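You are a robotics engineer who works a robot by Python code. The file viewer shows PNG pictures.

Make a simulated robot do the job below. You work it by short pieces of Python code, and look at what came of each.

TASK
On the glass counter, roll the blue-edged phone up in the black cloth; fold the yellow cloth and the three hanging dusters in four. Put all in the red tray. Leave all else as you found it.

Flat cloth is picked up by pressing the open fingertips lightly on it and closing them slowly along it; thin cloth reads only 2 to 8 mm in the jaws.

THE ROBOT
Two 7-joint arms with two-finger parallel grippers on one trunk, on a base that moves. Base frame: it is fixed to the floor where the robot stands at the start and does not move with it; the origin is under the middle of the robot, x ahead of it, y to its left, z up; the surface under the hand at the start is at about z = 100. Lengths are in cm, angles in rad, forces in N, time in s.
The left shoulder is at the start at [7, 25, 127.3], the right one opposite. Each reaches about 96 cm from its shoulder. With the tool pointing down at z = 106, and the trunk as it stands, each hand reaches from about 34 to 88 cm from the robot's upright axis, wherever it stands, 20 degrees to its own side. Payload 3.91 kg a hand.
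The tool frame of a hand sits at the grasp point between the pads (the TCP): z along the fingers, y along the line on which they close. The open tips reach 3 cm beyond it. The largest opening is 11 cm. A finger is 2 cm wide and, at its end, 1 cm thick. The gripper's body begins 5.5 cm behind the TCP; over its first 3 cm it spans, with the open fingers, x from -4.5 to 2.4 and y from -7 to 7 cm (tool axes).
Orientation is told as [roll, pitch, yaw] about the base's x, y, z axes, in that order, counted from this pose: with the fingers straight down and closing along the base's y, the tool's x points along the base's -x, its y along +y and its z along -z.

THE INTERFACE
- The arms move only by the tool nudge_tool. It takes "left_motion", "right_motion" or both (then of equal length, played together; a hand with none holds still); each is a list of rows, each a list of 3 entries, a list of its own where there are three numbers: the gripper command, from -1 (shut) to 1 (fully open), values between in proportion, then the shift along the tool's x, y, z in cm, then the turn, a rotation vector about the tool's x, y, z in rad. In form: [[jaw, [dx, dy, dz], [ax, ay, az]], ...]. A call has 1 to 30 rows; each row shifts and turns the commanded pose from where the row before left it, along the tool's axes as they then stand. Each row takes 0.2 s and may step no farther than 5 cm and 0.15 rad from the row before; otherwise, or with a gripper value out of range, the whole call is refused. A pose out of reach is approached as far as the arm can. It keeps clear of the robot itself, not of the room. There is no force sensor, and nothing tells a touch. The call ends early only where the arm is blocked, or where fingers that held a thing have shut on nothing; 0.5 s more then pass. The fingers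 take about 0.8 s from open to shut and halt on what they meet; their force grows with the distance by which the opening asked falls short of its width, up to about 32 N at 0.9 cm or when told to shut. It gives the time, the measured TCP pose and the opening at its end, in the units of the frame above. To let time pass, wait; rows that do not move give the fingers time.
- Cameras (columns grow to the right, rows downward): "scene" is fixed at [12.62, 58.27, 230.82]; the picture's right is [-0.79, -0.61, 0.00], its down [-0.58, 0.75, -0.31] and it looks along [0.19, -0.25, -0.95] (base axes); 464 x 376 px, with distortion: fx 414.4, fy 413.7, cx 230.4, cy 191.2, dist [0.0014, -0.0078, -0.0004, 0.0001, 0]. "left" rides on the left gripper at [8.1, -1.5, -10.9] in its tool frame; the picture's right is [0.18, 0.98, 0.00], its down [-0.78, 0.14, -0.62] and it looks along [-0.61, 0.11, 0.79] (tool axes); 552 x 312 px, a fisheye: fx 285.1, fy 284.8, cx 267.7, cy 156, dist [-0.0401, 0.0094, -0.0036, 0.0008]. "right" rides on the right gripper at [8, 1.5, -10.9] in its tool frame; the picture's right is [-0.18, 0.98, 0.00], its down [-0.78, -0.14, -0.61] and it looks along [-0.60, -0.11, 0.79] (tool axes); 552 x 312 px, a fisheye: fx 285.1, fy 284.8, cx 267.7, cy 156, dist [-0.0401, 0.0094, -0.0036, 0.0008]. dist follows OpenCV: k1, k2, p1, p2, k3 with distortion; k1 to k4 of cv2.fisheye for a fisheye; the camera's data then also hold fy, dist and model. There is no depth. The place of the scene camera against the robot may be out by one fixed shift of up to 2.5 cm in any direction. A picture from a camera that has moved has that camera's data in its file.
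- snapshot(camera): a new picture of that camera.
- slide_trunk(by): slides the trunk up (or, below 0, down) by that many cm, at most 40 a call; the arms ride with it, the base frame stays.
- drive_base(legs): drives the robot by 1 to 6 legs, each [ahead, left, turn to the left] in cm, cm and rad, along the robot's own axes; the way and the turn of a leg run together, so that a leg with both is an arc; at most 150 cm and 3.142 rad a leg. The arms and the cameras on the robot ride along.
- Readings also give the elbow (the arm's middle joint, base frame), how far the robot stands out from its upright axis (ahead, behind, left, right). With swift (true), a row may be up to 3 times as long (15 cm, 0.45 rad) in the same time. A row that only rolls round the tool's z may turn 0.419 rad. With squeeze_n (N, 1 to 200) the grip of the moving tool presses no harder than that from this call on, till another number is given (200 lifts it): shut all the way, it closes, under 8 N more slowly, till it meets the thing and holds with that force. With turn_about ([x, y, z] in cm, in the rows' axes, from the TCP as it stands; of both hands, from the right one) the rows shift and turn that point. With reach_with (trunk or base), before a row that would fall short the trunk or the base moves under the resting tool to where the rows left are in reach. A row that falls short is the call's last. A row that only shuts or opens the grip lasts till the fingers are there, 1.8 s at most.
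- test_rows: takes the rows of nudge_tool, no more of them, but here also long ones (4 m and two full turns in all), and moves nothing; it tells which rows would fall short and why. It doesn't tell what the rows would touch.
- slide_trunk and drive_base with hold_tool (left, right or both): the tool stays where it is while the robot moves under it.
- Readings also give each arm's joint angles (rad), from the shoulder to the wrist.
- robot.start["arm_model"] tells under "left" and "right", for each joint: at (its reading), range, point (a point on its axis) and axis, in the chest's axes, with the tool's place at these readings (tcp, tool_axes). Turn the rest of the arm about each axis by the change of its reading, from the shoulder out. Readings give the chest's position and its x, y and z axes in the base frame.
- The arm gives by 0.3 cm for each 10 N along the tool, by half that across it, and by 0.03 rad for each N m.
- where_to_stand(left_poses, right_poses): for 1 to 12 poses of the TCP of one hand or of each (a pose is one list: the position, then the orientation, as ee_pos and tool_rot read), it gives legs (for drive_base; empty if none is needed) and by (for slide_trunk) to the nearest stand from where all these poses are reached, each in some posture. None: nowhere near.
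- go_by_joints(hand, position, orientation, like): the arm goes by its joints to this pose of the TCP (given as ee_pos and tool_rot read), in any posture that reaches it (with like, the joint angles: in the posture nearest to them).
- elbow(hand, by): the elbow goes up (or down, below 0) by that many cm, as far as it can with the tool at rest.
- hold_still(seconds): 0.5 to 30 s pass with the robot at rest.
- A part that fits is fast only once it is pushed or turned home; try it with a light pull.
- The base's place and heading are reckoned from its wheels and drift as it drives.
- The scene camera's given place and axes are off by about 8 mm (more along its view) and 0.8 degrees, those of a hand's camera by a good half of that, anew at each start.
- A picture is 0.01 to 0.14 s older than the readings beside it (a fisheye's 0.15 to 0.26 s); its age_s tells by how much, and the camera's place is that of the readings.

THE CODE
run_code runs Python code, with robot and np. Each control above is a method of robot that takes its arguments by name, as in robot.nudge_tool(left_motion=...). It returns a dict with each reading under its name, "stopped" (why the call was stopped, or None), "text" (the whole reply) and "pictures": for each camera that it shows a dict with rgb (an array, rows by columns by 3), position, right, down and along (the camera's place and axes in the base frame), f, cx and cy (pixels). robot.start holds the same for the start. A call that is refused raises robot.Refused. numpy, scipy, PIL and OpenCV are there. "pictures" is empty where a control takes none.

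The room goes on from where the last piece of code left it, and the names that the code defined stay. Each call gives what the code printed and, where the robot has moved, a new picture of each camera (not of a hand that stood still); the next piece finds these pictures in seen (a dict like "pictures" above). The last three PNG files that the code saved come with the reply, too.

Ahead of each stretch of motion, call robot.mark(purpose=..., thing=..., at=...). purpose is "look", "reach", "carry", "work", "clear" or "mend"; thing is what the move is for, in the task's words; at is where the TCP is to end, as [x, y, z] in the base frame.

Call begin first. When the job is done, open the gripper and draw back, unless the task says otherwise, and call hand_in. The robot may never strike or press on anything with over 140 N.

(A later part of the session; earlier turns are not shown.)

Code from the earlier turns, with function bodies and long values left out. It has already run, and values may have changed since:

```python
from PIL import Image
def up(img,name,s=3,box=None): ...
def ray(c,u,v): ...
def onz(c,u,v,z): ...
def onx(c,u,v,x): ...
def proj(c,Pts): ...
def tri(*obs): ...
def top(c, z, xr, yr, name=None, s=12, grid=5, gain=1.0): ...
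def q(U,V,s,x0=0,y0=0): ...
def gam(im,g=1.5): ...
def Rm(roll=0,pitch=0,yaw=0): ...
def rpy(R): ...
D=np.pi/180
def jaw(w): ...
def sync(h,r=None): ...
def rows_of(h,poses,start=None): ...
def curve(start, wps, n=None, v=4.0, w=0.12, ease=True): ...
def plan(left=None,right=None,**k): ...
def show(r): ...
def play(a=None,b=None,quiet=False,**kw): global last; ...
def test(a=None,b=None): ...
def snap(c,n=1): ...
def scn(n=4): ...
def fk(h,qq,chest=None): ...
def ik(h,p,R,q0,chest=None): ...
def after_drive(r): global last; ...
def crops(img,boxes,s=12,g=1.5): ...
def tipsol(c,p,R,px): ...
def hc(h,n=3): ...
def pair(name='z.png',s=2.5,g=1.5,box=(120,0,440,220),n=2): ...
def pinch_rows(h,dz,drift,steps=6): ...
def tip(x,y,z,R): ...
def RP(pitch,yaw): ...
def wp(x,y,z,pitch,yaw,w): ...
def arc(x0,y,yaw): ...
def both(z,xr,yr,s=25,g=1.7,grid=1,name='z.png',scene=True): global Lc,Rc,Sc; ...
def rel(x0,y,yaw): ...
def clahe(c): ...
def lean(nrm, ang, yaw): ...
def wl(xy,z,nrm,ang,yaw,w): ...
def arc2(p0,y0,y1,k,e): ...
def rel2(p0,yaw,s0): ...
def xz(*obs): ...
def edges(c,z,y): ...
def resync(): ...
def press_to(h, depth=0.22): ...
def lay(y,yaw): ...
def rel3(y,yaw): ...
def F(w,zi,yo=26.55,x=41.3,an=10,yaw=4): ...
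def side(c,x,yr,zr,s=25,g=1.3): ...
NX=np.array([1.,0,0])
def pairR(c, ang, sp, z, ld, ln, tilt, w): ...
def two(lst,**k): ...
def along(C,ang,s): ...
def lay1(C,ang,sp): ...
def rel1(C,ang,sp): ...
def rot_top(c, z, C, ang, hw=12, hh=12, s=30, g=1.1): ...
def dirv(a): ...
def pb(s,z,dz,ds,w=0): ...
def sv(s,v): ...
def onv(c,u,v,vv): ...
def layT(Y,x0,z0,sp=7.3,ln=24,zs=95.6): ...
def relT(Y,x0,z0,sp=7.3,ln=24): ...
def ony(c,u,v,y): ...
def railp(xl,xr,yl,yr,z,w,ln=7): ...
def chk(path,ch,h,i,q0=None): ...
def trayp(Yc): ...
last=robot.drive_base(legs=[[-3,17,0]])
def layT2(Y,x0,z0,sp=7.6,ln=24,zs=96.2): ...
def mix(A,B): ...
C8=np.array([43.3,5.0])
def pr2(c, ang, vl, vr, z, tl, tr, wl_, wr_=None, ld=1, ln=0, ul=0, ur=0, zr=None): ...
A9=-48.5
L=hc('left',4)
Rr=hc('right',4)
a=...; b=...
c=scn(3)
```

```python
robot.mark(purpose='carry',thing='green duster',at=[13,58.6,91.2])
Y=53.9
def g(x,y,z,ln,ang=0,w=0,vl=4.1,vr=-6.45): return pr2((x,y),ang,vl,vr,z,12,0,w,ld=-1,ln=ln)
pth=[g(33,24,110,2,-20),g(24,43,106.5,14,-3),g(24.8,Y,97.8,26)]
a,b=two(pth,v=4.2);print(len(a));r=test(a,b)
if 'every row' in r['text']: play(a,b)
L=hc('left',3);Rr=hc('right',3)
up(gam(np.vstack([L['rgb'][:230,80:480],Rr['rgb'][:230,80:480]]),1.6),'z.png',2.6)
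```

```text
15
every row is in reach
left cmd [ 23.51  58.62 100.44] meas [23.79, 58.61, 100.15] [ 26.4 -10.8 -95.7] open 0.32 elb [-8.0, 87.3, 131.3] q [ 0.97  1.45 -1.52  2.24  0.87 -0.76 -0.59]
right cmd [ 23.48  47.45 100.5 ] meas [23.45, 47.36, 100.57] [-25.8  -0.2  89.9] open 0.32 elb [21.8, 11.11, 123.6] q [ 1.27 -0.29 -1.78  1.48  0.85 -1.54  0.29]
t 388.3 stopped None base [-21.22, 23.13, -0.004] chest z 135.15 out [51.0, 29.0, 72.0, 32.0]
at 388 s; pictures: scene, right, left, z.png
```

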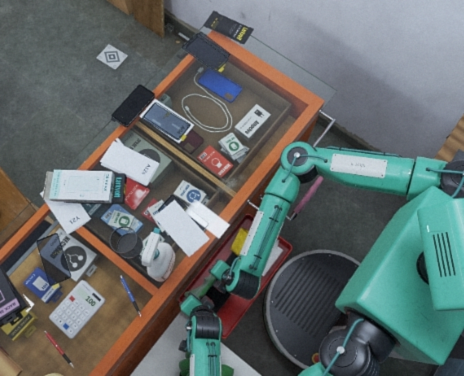

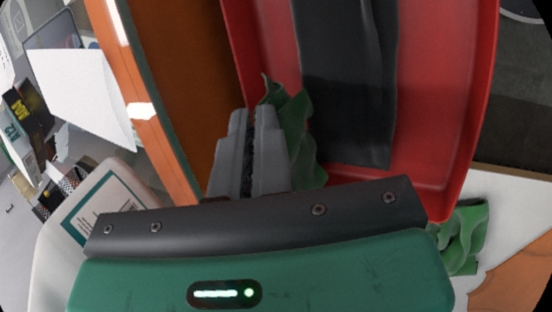

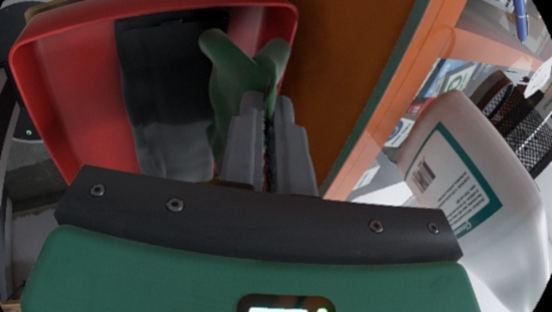

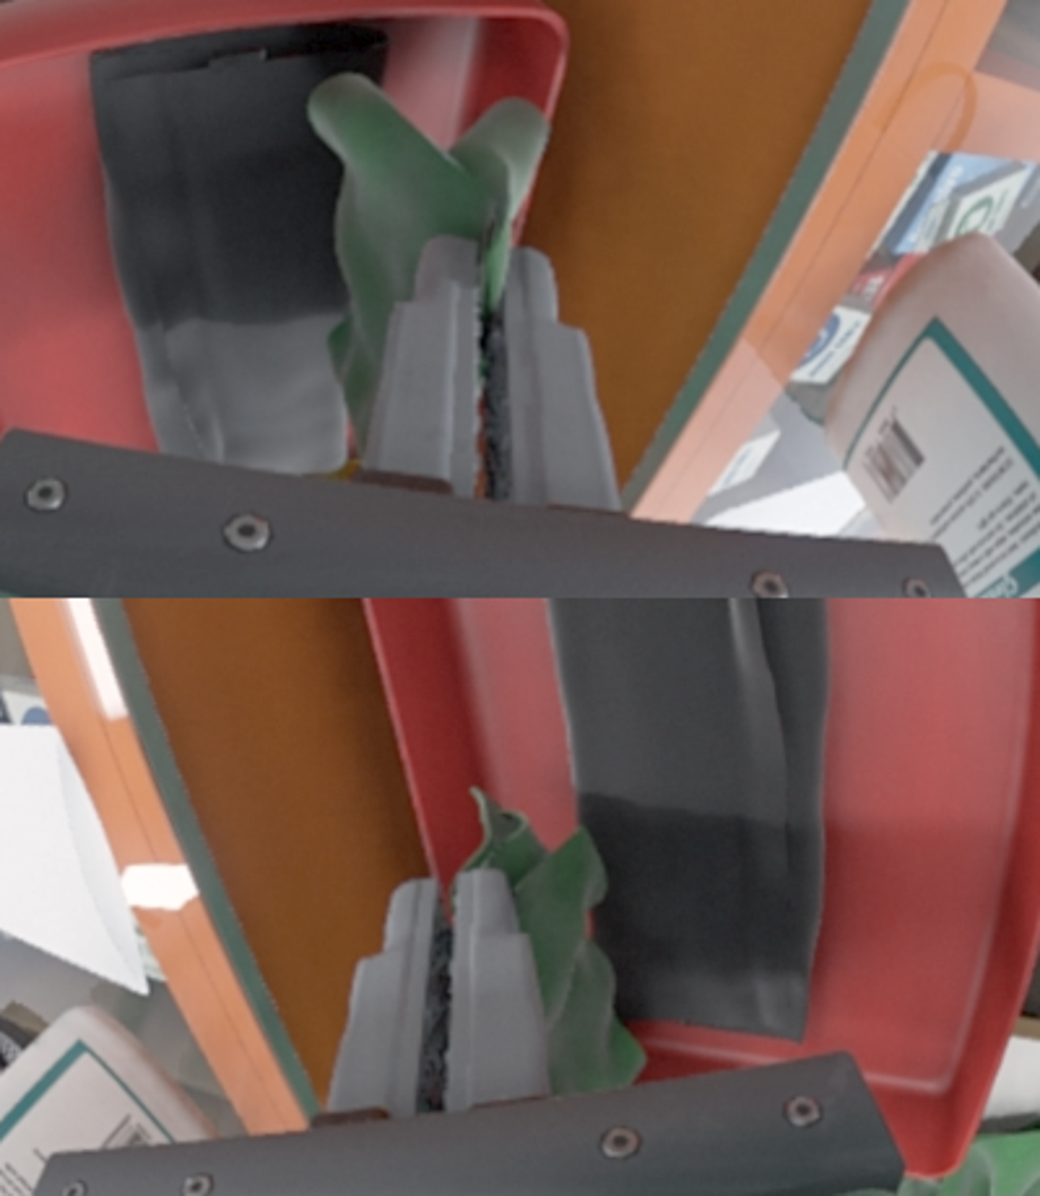

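```python
Cn=np.array([24.8,Y])
print('near fold corner',tri((L,80+318/2.6,95/2.6),(Rr,80+645/2.6,(1060-598)/2.6)))
for vv in(5.5,6.2):print('L near',onv(L,80+325/2.6,82/2.6,vv),'far',onv(L,80+520/2.6,100/2.6,vv))
for vv in(-5,-6):print('R far',onv(Rr,80+475/2.6,(790-598)/2.6,vv),'inner near',onv(Rr,80+522/2.6,(815-598)/2.6,vv),'outer near',onv(Rr,80+583/2.6,(826-598)/2.6,vv))
print(tri((L,80+329/2.6,340/2.6),(Rr,80+583/2.6,(826-598)/2.6)))
up(gam(Rr['rgb'],2),'r.png',8,box=(220,60,350,200))
```

```text
near fold corner (array([23.29, 58.79, 90.17]), [0.14, 0.14])
L near [-1.32  5.5  90.68] far [ 3.44  5.5  92.39]
L near [-1.68  6.2  92.06] far [ 2.69  6.2  93.64]
R far [ 4.77 -5.   87.87] inner near [ 2.01 -5.   89.86] outer near [-0.33 -5.   90.46]
R far [ 3.43 -6.   90.11] inner near [ 0.96 -6.   91.9 ] outer near [-1.14 -6.   92.43]
(array([24.32, 49.02, 90.17]), [0.25, 0.25])
at 388 s; pictures: r.png
```

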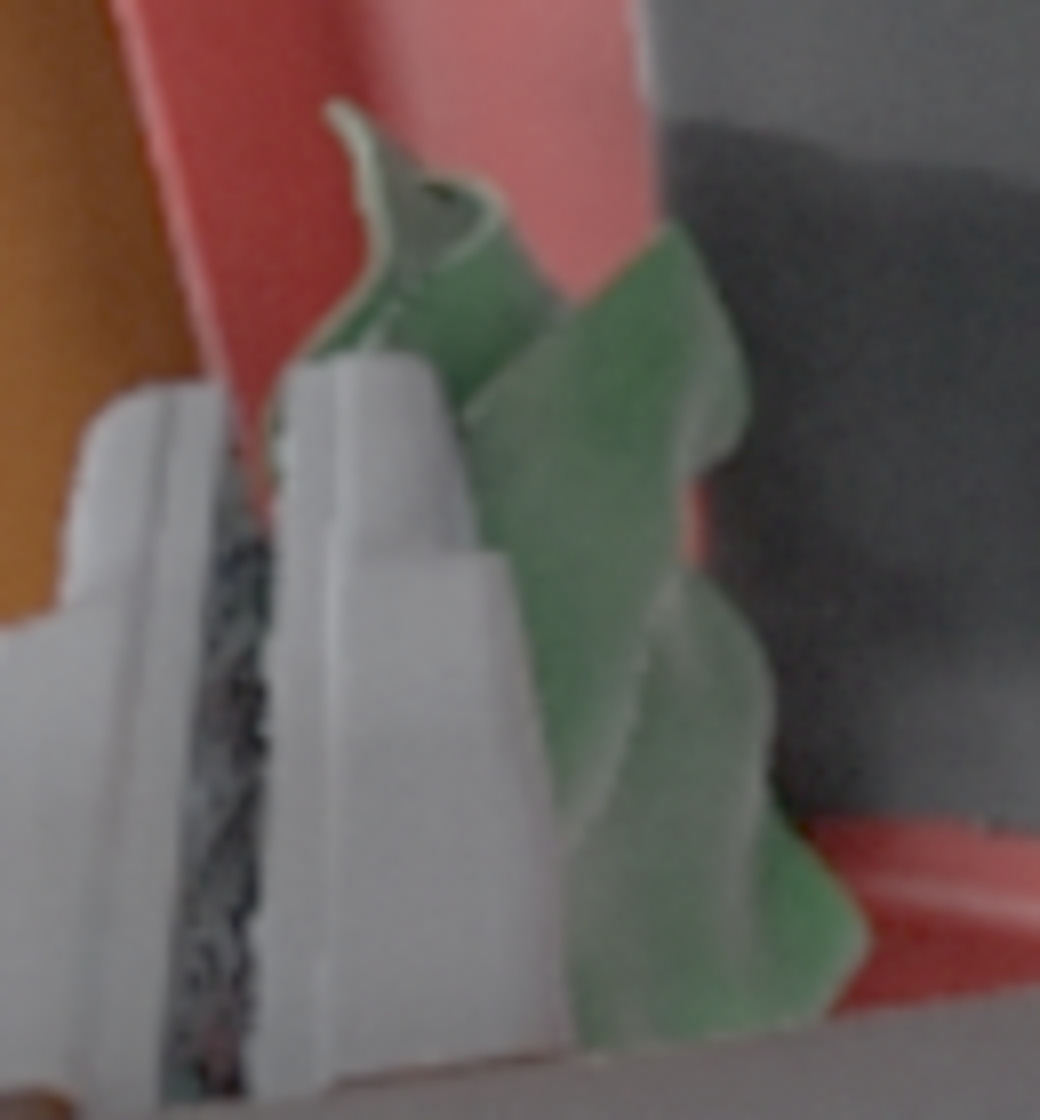

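```python
pth=[g(26.2,Y,96.4,26),g(25.3,Y,95.6,26),g(21.2,Y,94.4,26),g(18.2,Y,92.7,26),g(15.8,Y,90.5,25),g(14.2,Y,88.6,24)]
a,b=two(pth,v=1.6);print(len(a));r=test(a,b)
if 'every row' in r['text']: play(a,b)
L=hc('left',3);Rr=hc('right',3)
up(gam(np.vstack([L['rgb'][:230,80:480],Rr['rgb'][:230,80:480]]),1.6),'z.png',2.6)
c=scn(3); up(gam(c['rgb'],1.5),'s.png',8,box=(170,230,290,350))
```

```text
12
every row is in reach
left cmd [13.01 58.62 91.28] meas [13.26, 58.69, 90.94] [ 25.  -11.  -95.5] open 0.32 elb [-10.2, 87.52, 130.48] q [ 0.68  1.47 -1.64  2.27  0.32 -0.6  -0.22]
right cmd [12.98 47.45 91.34] meas [12.94, 47.38, 91.43] [-24.   -0.1  90.1] open 0.32 elb [17.52, 12.89, 115.9] q [ 1.04 -0.34 -1.92  1.51  0.69 -1.58  0.43]
t 391.2 stopped None base [-21.22, 23.13, -0.004] chest z 135.15 out [47.0, 29.0, 72.0, 32.0]
at 391 s; pictures: scene, right, left, z.png, s.png
```

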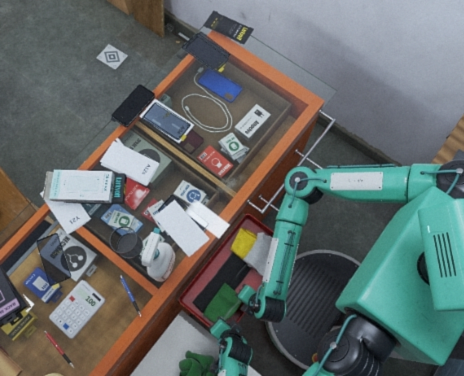

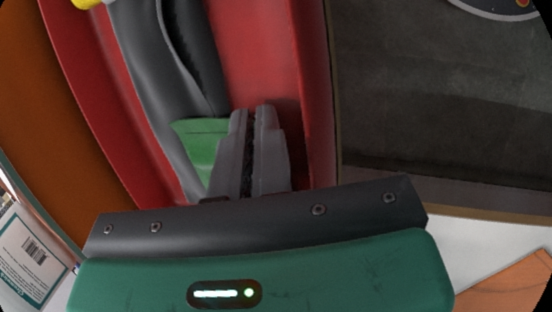

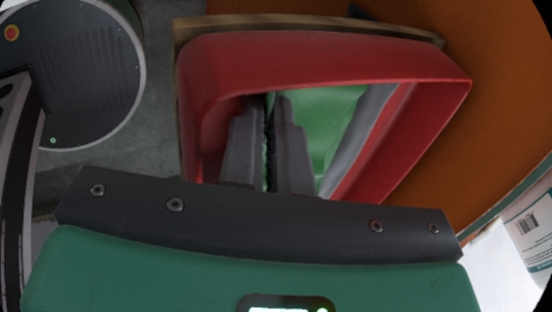

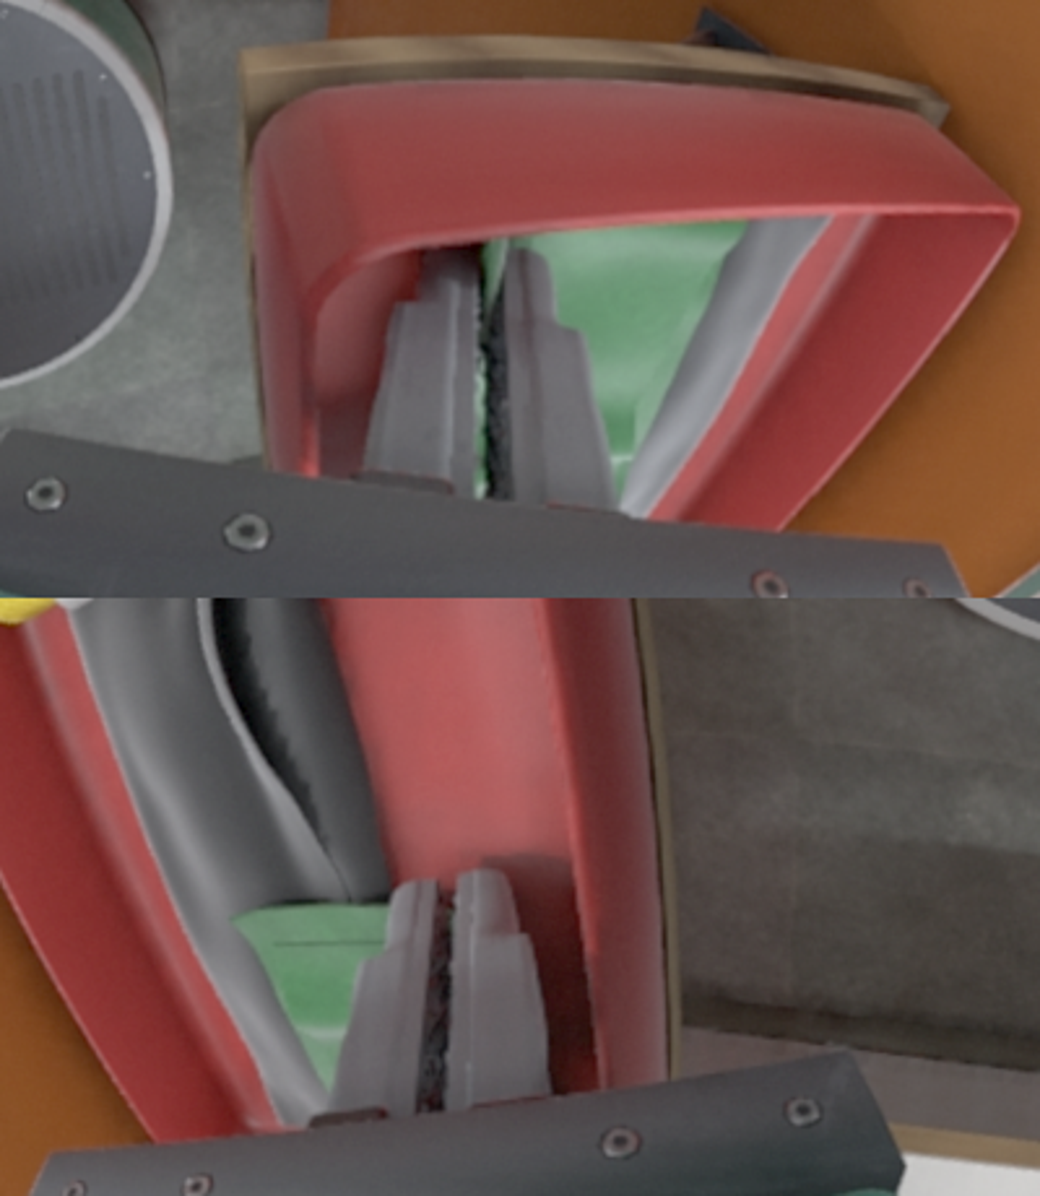

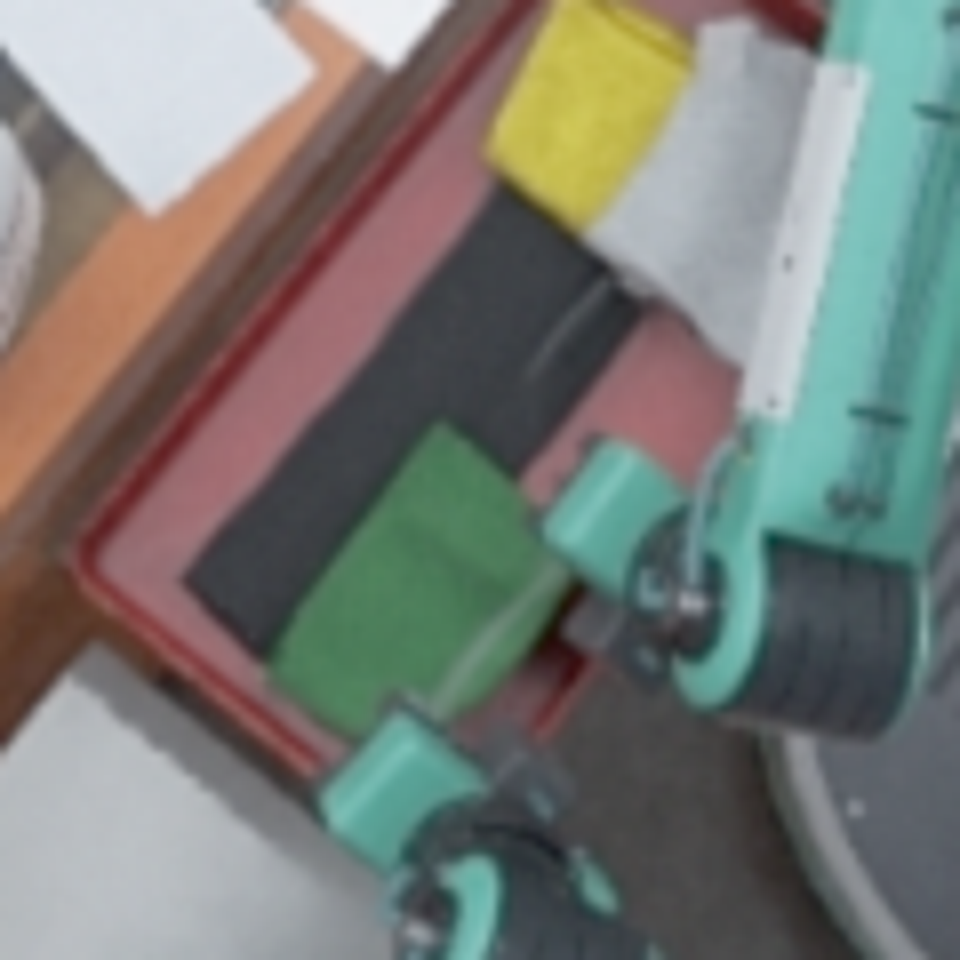

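```python
def relG(Y,x0,z0,ln=24,**k):
    r=[g(x0+dx,Y,z0+dz,l,0,w,**k) for dx,dz,l,w in [(0,.1,ln,1.4),(0,.4,ln,2.1),(-.4,1.0,ln,2.3),(-.9,1.8,ln-1,2.4),(-1.3,2.7,ln-3,2.6),(-1.6,3.8,ln-6,2.8),(-1.5,5.6,ln-11,3),(-.5,8,ln-17,3.2),(1,11,2,3.4)]]
    return [x[0] for x in r],[x[1] for x in r]
robot.mark(purpose='clear',thing='green duster',at=[15.1,58.6,102.5])
a,b=relG(Y,14.2,88.6);r=test(a,b)
if 'every row' in r['text']: play(a,b)
L=hc('left',4);Rr=hc('right',4)
up(gam(np.vstack([L['rgb'][:230,80:480],Rr['rgb'][:230,80:480]]),1.5),'z.png',2.6)
A=top(L,88.2,(8,29),(43,63),s=36,grid=2,gain=1.4);B=top(Rr,88.2,(8,29),(43,63),s=36,grid=2,gain=1.4)
Image.fromarray(np.hstack([A,B])).save('t.png')
```

```text
every row is in reach
left cmd [ 15.1   58.62 102.53] meas [15.36, 58.57, 102.22] [  2.2 -12.3 -90.8] open 3.43 elb [-9.91, 87.69, 132.79] q [ 0.94  1.51 -1.4   2.31  1.35 -1.08 -0.77]
right cmd [ 15.1   47.45 102.6 ] meas [15.05, 47.39, 102.71] [-2.1 -0.2 90.2] open 3.21 elb [19.9, 10.6, 118.49] q [ 1.12 -0.28 -1.56  1.54  1.09 -1.69  0.2 ]
t 394.1 stopped None base [-21.22, 23.13, -0.004] chest z 135.15 out [49.0, 29.0, 72.0, 32.0]
at 394 s; pictures: scene, right, left, z.png, t.png
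```

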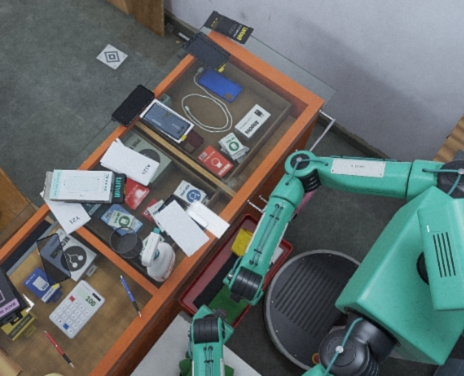

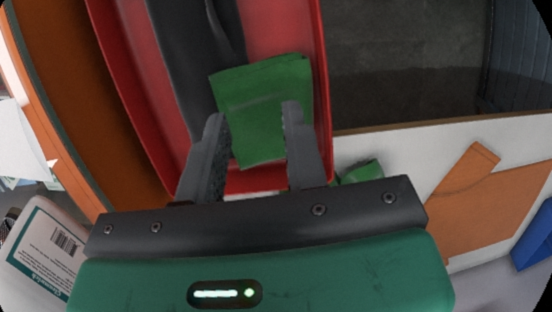

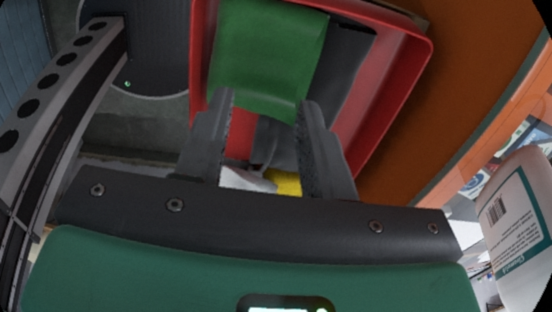

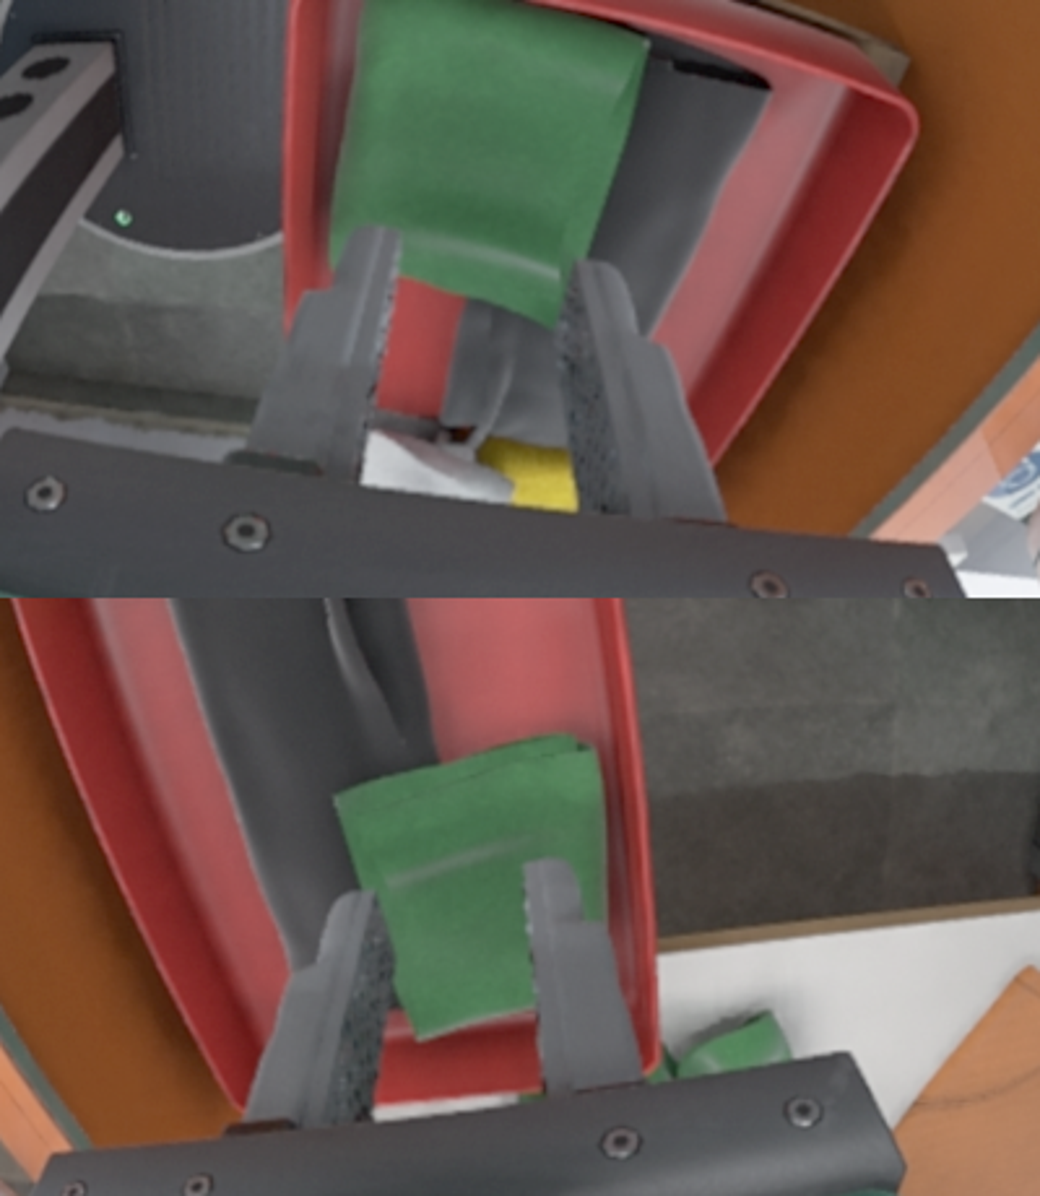

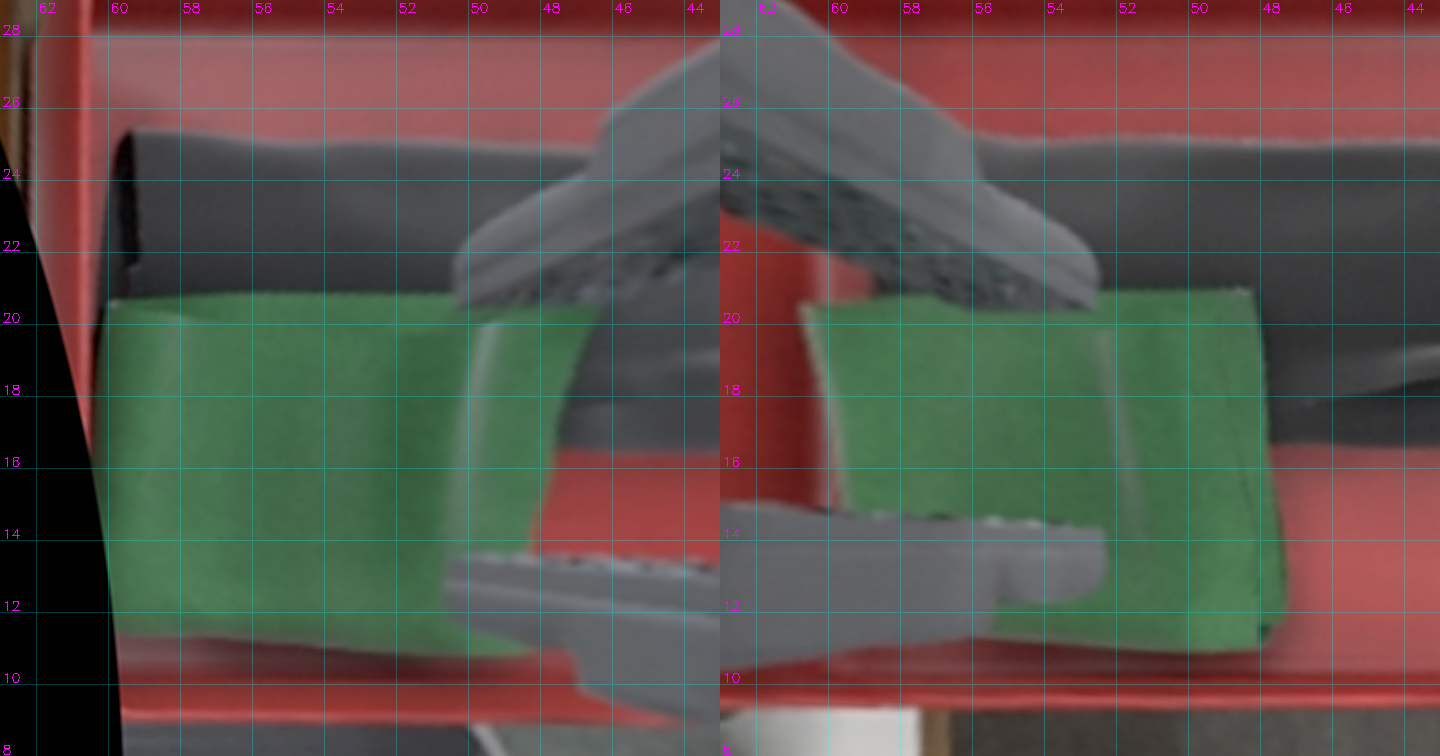

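```python
PY=-.3
pth=[pairR((15,35),0,12,99,-1,4,4,3.4),pairR((15.5,14),0,14,97,-1,7,0,3.4),pairR((16,3),0,14,91,-1,7,0,3.4),pairR((16.3,PY),0,14,81,-1,7,0,3.4),pairR((16.8,PY),0,14,75.9,-1,7,0,3.4),pairR((16.8,PY),0,14,75.9,-1,20,0,3.4),pairR((16.8,PY),0,14,75.9,-1,35,0,3.4)]
for h,i in(('left',0),('right',1)):
    qq=np.array(last[h+'_joint angles'])
    for p in pth:
        qq,e=ik(h,p[i][0],p[i][1],qq);pts=fk(h,qq)[2]
        print(h,round(e,1),qq.round(2),'elbow',pts[3].round(0),'wrist',pts[5].round(0))
a,b=two(pth,v=4.5);print(len(a));r=test(a,b)
```

```text
left 0.0 [ 0.94  0.92 -1.41  2.4   1.01 -1.53 -0.13] elbow [  7.  79. 120.] wrist [ 13.  43. 121.]
left 0.0 [ 0.91  0.27 -1.47  2.1   0.85 -1.82  0.13] elbow [ 17.  57. 111.] wrist [ 13.  21. 119.]
left 0.0 [ 0.85  0.01 -1.54  1.76  0.74 -1.72  0.1 ] elbow [ 16.  47. 109.] wrist [ 13.  10. 113.]
left 0.0 [ 0.75 -0.07 -1.62  1.48  0.64 -1.52  0.03] elbow [ 13.  44. 106.] wrist [ 14.   7. 103.]
left 0.0 [ 0.71 -0.08 -1.66  1.35  0.61 -1.41 -0.01] elbow [ 12.  43. 105.] wrist [14.  7. 98.]
left 0.0 [ 0.66 -0.08 -1.71  1.4   0.32 -1.45  0.1 ] elbow [ 10.  43. 104.] wrist [ 9.  7. 97.]
left 0.0 [ 0.59 -0.09 -1.78  1.4  -0.   -1.5   0.2 ] elbow [  8.  43. 102.] wrist [ 4.  7. 94.]
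right 0.0 [ 1.1   0.22 -1.58  2.08  1.03 -1.64  0.24] elbow [ 21.  -9. 117.] wrist [ 13.  27. 121.]
right 0.0 [ 1.06  0.83 -1.62  2.37  0.91 -1.53 -0.01] elbow [ 11. -30. 121.] wrist [ 13.   7. 119.]
right 0.0 [ 0.98  1.13 -1.69  2.29  0.82 -1.24 -0.26] elbow [  1. -37. 125.] wrist [ 13.  -4. 113.]
right 0.0 [ 0.88  1.09 -1.77  2.06  0.69 -1.02 -0.29] elbow [  1. -36. 122.] wrist [ 14.  -7. 103.]
right 0.0 [ 0.83  1.02 -1.81  1.93  0.64 -0.94 -0.28] elbow [  2. -35. 120.] wrist [14. -7. 98.]
right 0.0 [ 0.77  1.04 -1.85  1.98  0.22 -0.91  0.  ] elbow [  1. -35. 119.] wrist [ 9. -7. 97.]
right 0.0 [ 0.69  1.04 -1.92  1.98 -0.26 -0.97  0.32] elbow [ -1. -35. 118.] wrist [ 4. -7. 94.]
22
every row is in reach
at 394 s; pictures: scene
```

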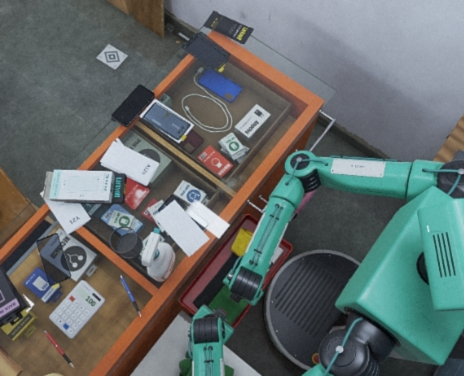

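```python
robot.mark(purpose='reach',thing='pink duster',at=[16.4,6.7,78.9])
pth=[pairR((15,35),0,12,99,-1,4,4,3.4),pairR((15.5,14),0,14,96.5,-1,7,0,3.4)]
a,b=two(pth,v=4.5);print(len(a));play(a,b)
L1=hc('left',5);R1=hc('right',5)
up(gam(np.vstack([L1['rgb'],R1['rgb']]),1.5),'z.png',2)
up(gam(L1['rgb'],1.7),'l.png',9,box=(230,40,330,140))
```

```text
11
left cmd [15.13 21.   99.48] meas [15.17, 20.87, 99.29] [  7.3   0.1 -90.3] open 3.43 elb [19.5, 57.21, 115.1] q [ 1.03  0.29 -1.6   2.12  0.91 -1.72  0.22]
right cmd [15.13  7.   99.48] meas [15.25, 6.86, 99.4] [-6.9 -0.4 90.4] open 3.21 elb [11.19, -30.09, 121.69] q [ 1.1   0.82 -1.66  2.37  0.91 -1.5   0.01]
t 397.5 stopped None base [-21.22, 23.13, -0.004] chest z 134.99 out [49.0, 29.0, 41.0, 60.0]
at 397 s; pictures: scene, right, left, z.png, l.png
```

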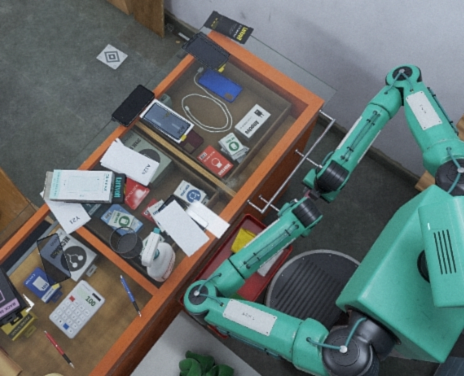

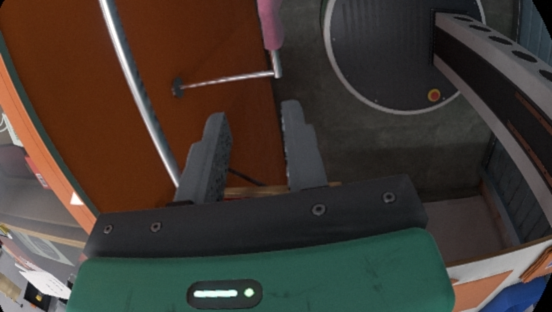

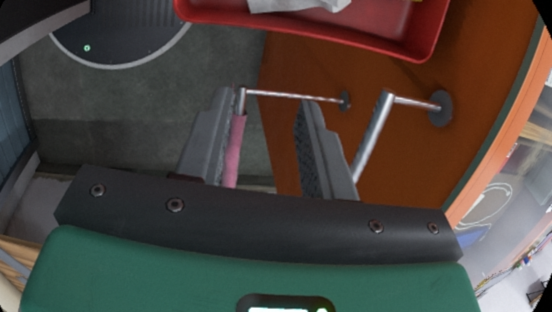

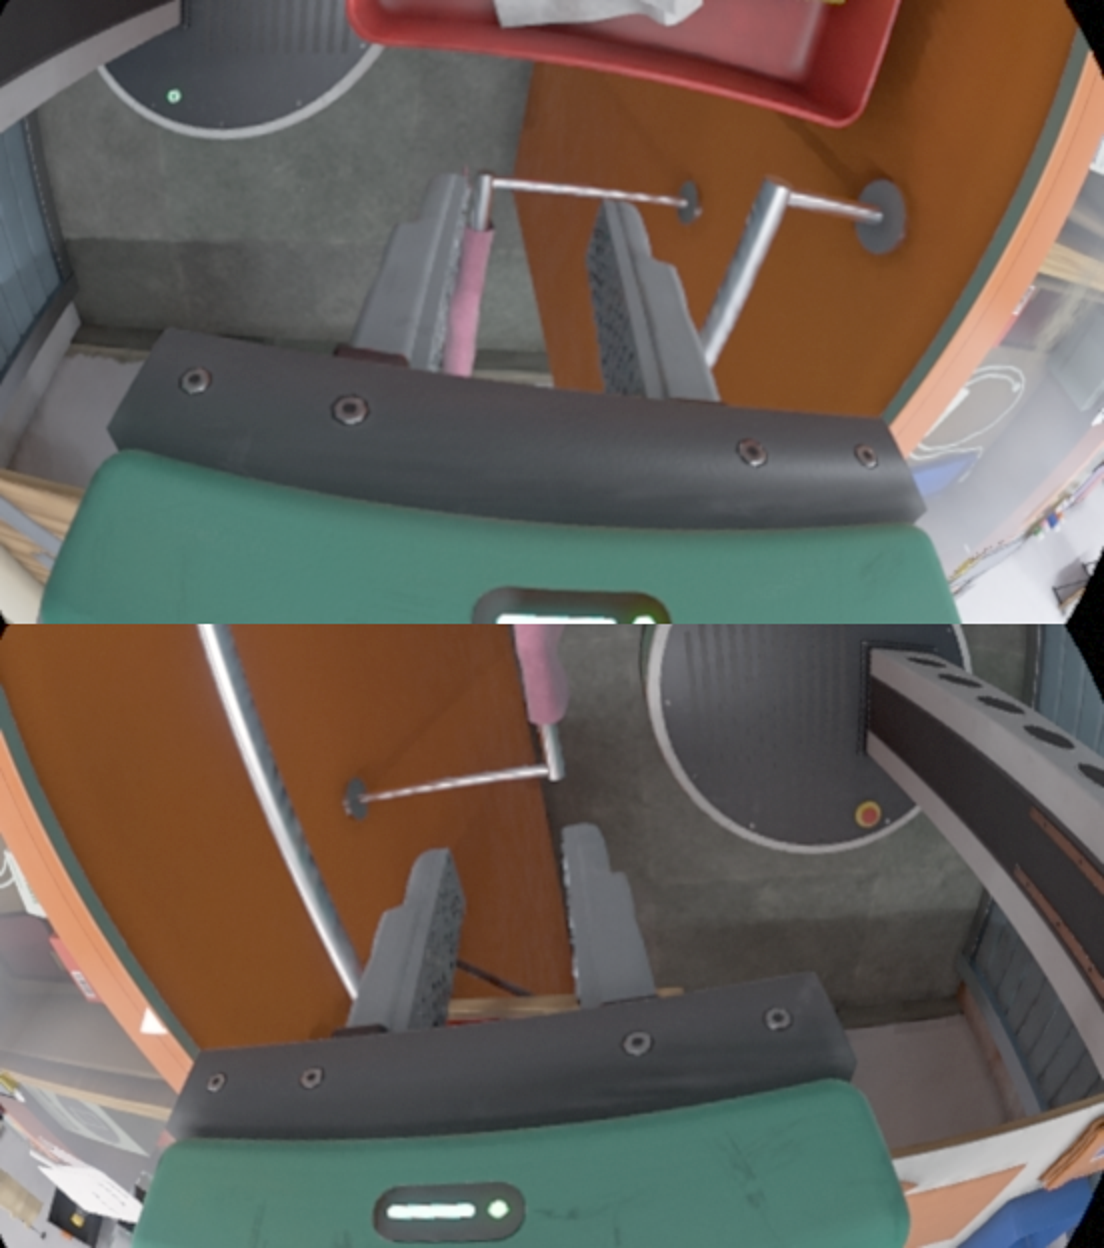

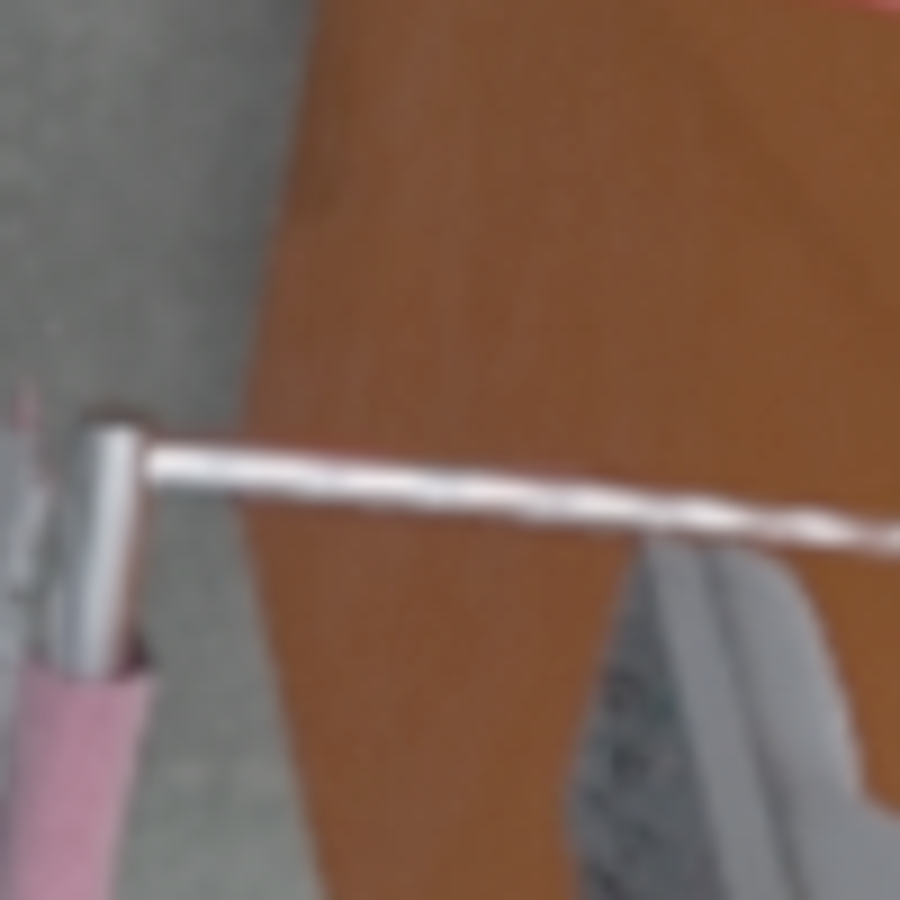

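```python
print(L1['position'],R1['position'])
e=tri((L1,242,89),(R1,278,75));print('rail end',e,'pink end',tri((L1,240,115),(R1,272.5,50)))
rx=float(e[0][0])
pth=[pairR((15.8,4),0,14,90.5,-1,7,0,3.4),pairR((rx-.5,PY),0,14,81,-1,7,0,3.4)]
a,b=two(pth,v=4.2);print(len(a))
if 16<rx<17.6: play(a,b)
L=hc('left',5);Rr=hc('right',5)
up(gam(np.vstack([L['rgb'],Rr['rgb']]),1.5),'z.png',2)
up(gam(np.hstack([L['rgb'][0:100,215:315],Rr['rgb'][0:100,205:305]]),1.7),'l.png',8)
```

```text
[ 12.79576997  28.1564012  109.62776299] [ 11.70129323  -1.46694909 110.34575228]
rail end (array([16.65, 12.5 , 76.2 ]), [0.2, 0.2]) pink end (array([16.77,  8.84, 76.67]), [0.14, 0.14])
7
left cmd [15.78  6.7  83.98] meas [15.9, 6.6, 83.76] [  7.1   0.1 -90.2] open 3.43 elb [16.09, 43.21, 109.09] q [ 0.87 -0.06 -1.75  1.51  0.74 -1.45  0.13]
right cmd [15.78 -7.3  83.98] meas [15.97, -7.38, 84.01] [-6.9 -0.4 90.3] open 3.21 elb [1.31, -36.69, 122.21] q [ 0.9   1.09 -1.8   2.08  0.69 -1.02 -0.28]
t 400.0 stopped None base [-21.22, 23.12, -0.004] chest z 135.05 out [45.0, 29.0, 31.0, 67.0]
at 400 s; pictures: scene, right, left, z.png, l.png
```

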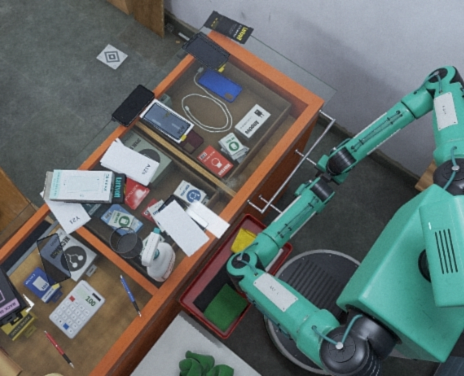

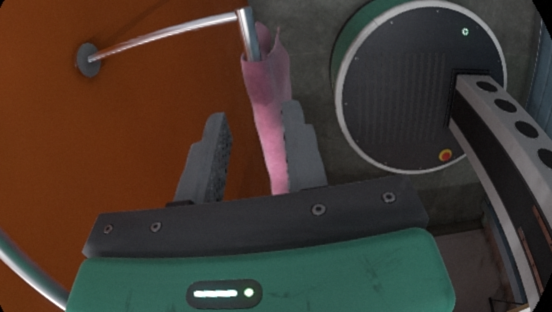

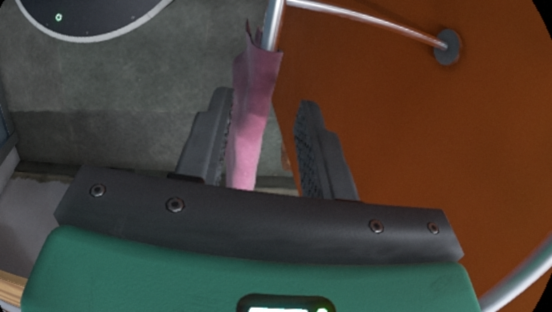

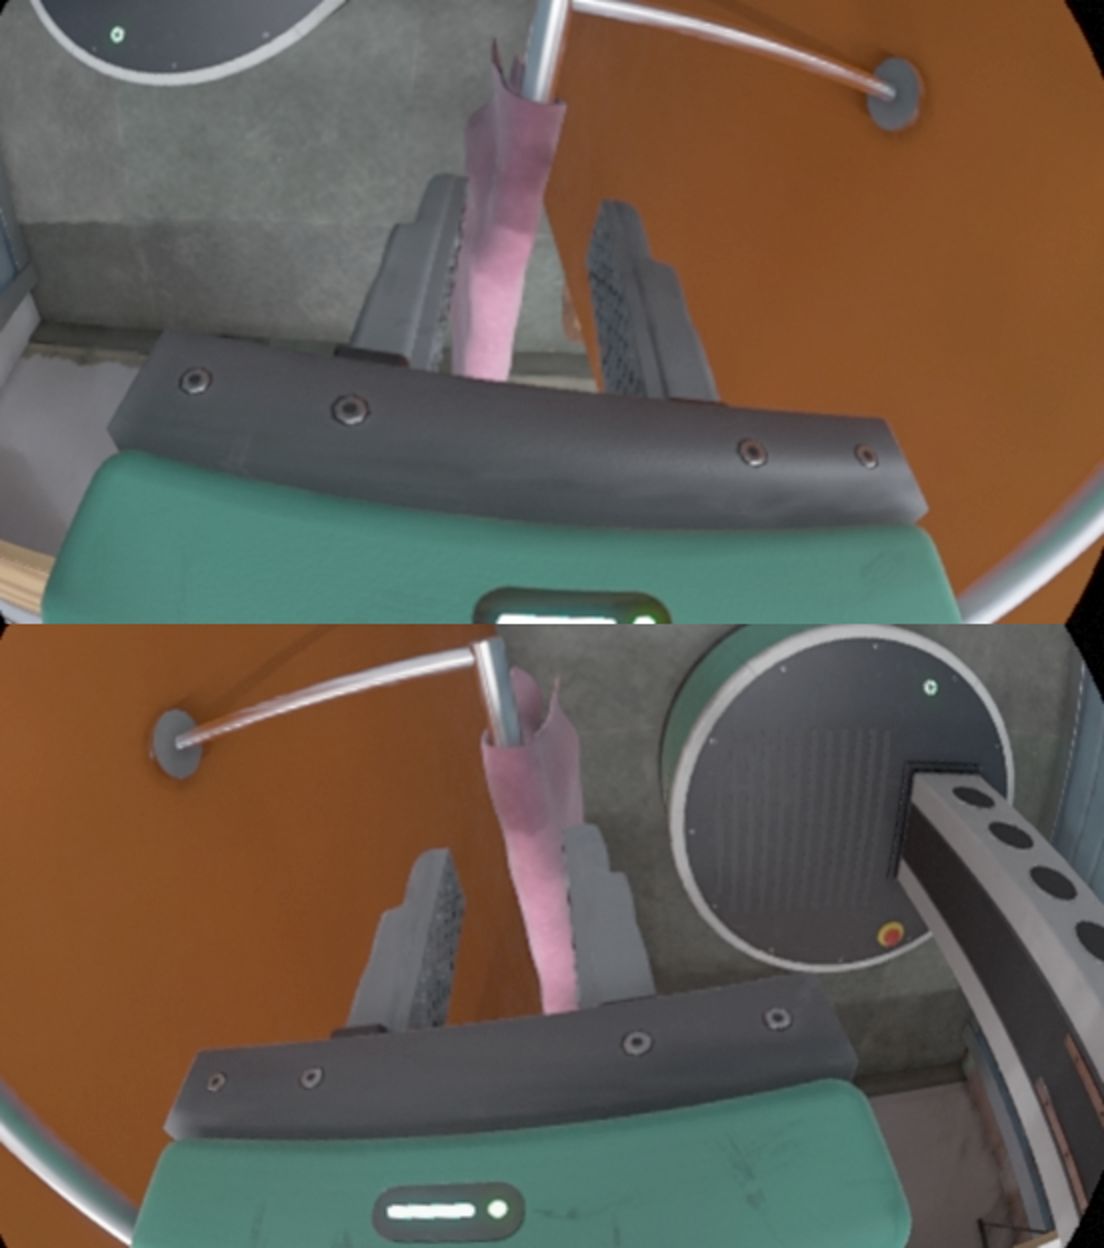

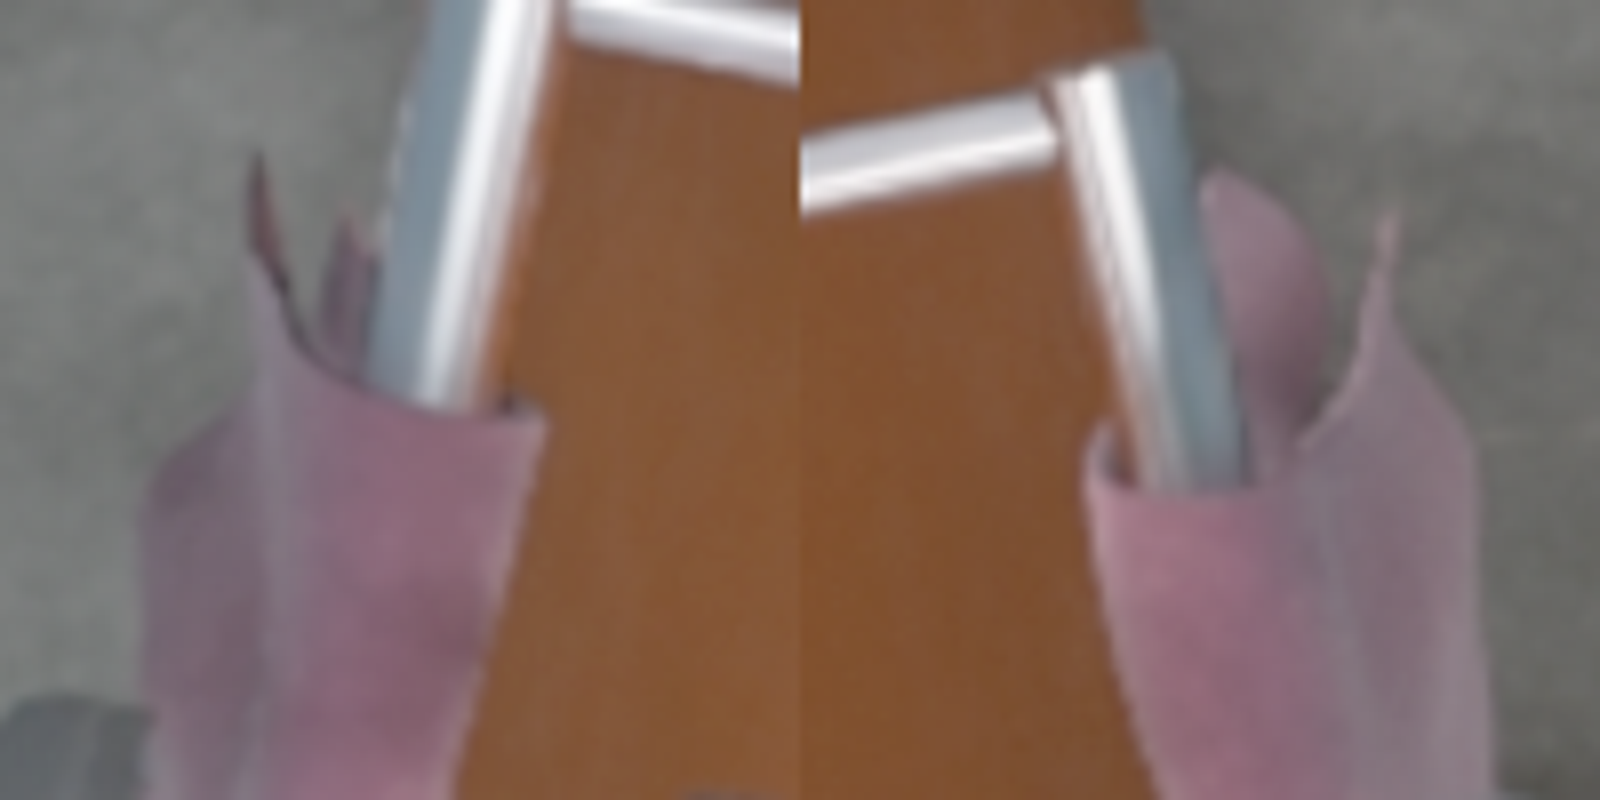

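```python
nc=tri((L1,232.8,83),(L,247.2,19));print('near corner',nc)
print('L end top',tri((L1,240,115),(L,269,51.5)),tri((R1,272.5,50),(L,269,51.5)))
print('rail',onz(L,273,25,76.3).round(2),onz(Rr,250,35,76.3).round(2),'ends',onz(L,266,51,77).round(2),onz(Rr,255,62,77).round(2))
print('rail R end',onz(Rr,244,8,76.6).round(2))
for y in (8.3,8.8,9.3): print('far L',ony(L,258.5,27,y),'near',ony(L,247.2,19,y))
for y in (-8.7,-9.2,-9.7): print('far R',ony(Rr,257.5,21,y),'near',ony(Rr,279,26,y))
```

```text
near corner (array([15.97,  8.5 , 65.53]), [0.05, 0.05])
L end top (array([16.79,  8.47, 76.06]), [0.09, 0.09]) (array([16.79,  8.73, 77.01]), [0.07, 0.07])
rail [16.76 10.36 76.3 ] [ 16.64 -11.28  76.3 ] ends [16.52  8.73 77.  ] [16.53 -9.49 77.  ]
rail R end [ 16.59 -13.29  76.6 ]
far L [17.   8.3 67.9] near [16.1  8.3 64.5]
far L [16.7  8.8 70.2] near [15.9  8.8 67.1]
far L [16.4  9.3 72.6] near [15.7  9.3 69.8]
far R [19.5 -8.7 57.8] near [16.2 -8.7 62.9]
far R [19.  -9.2 60.4] near [15.9 -9.2 65.2]
far R [18.5 -9.7 63.1] near [15.6 -9.7 67.5]
at 400 s; pictures: none, as the robot has not moved
```

```python
LN=24;ax=np.array([-np.sin(LN*D),np.cos(LN*D)])
def prail(d,w,ln=LN):
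    x,z=np.array([16.65,76.35])+d*ax
    return (wl((x+.0,6.7),z+.12,-NX,ln,-90,w),wl((x-.12,-7.4),z,-NX,ln,90,w))
a,b=two([prail(2.9,3.4,17),prail(1,3.4),prail(-.7,3.4)],v=1.6,w=.1);print(len(a));r=test(a,b)
if 'every row' in r['text']:
    play(a,b,quiet=True)
    if not last['stopped']:
        r=[prail(-.7,w) for w in (2.6,1.9,0)]
        play([x[0] for x in r],[x[1] for x in r],squeeze_n=8)
pair('z.png')
```

```text
6
every row is in reach
left cmd [15.71  6.7  78.57] meas [15.67, 6.65, 78.34] [ 24.1   0.2 -90.1] open 1.46 elb [13.89, 41.58, 106.99] q [ 0.8  -0.11 -1.92  1.43  0.4  -1.41  0.3 ]
right cmd [15.59 -7.4  78.45] meas [15.74, -7.49, 78.42] [-23.9  -0.4  90.3] open 1.46 elb [-1.2, -35.91, 117.99] q [ 0.68  1.05 -1.77  2.    0.1  -0.92  0.03]
t 403.6 stopped None base [-21.23, 23.13, -0.004] chest z 135.06 out [43.0, 29.0, 31.0, 67.0]
at 404 s; pictures: scene, right, left, z.png
```

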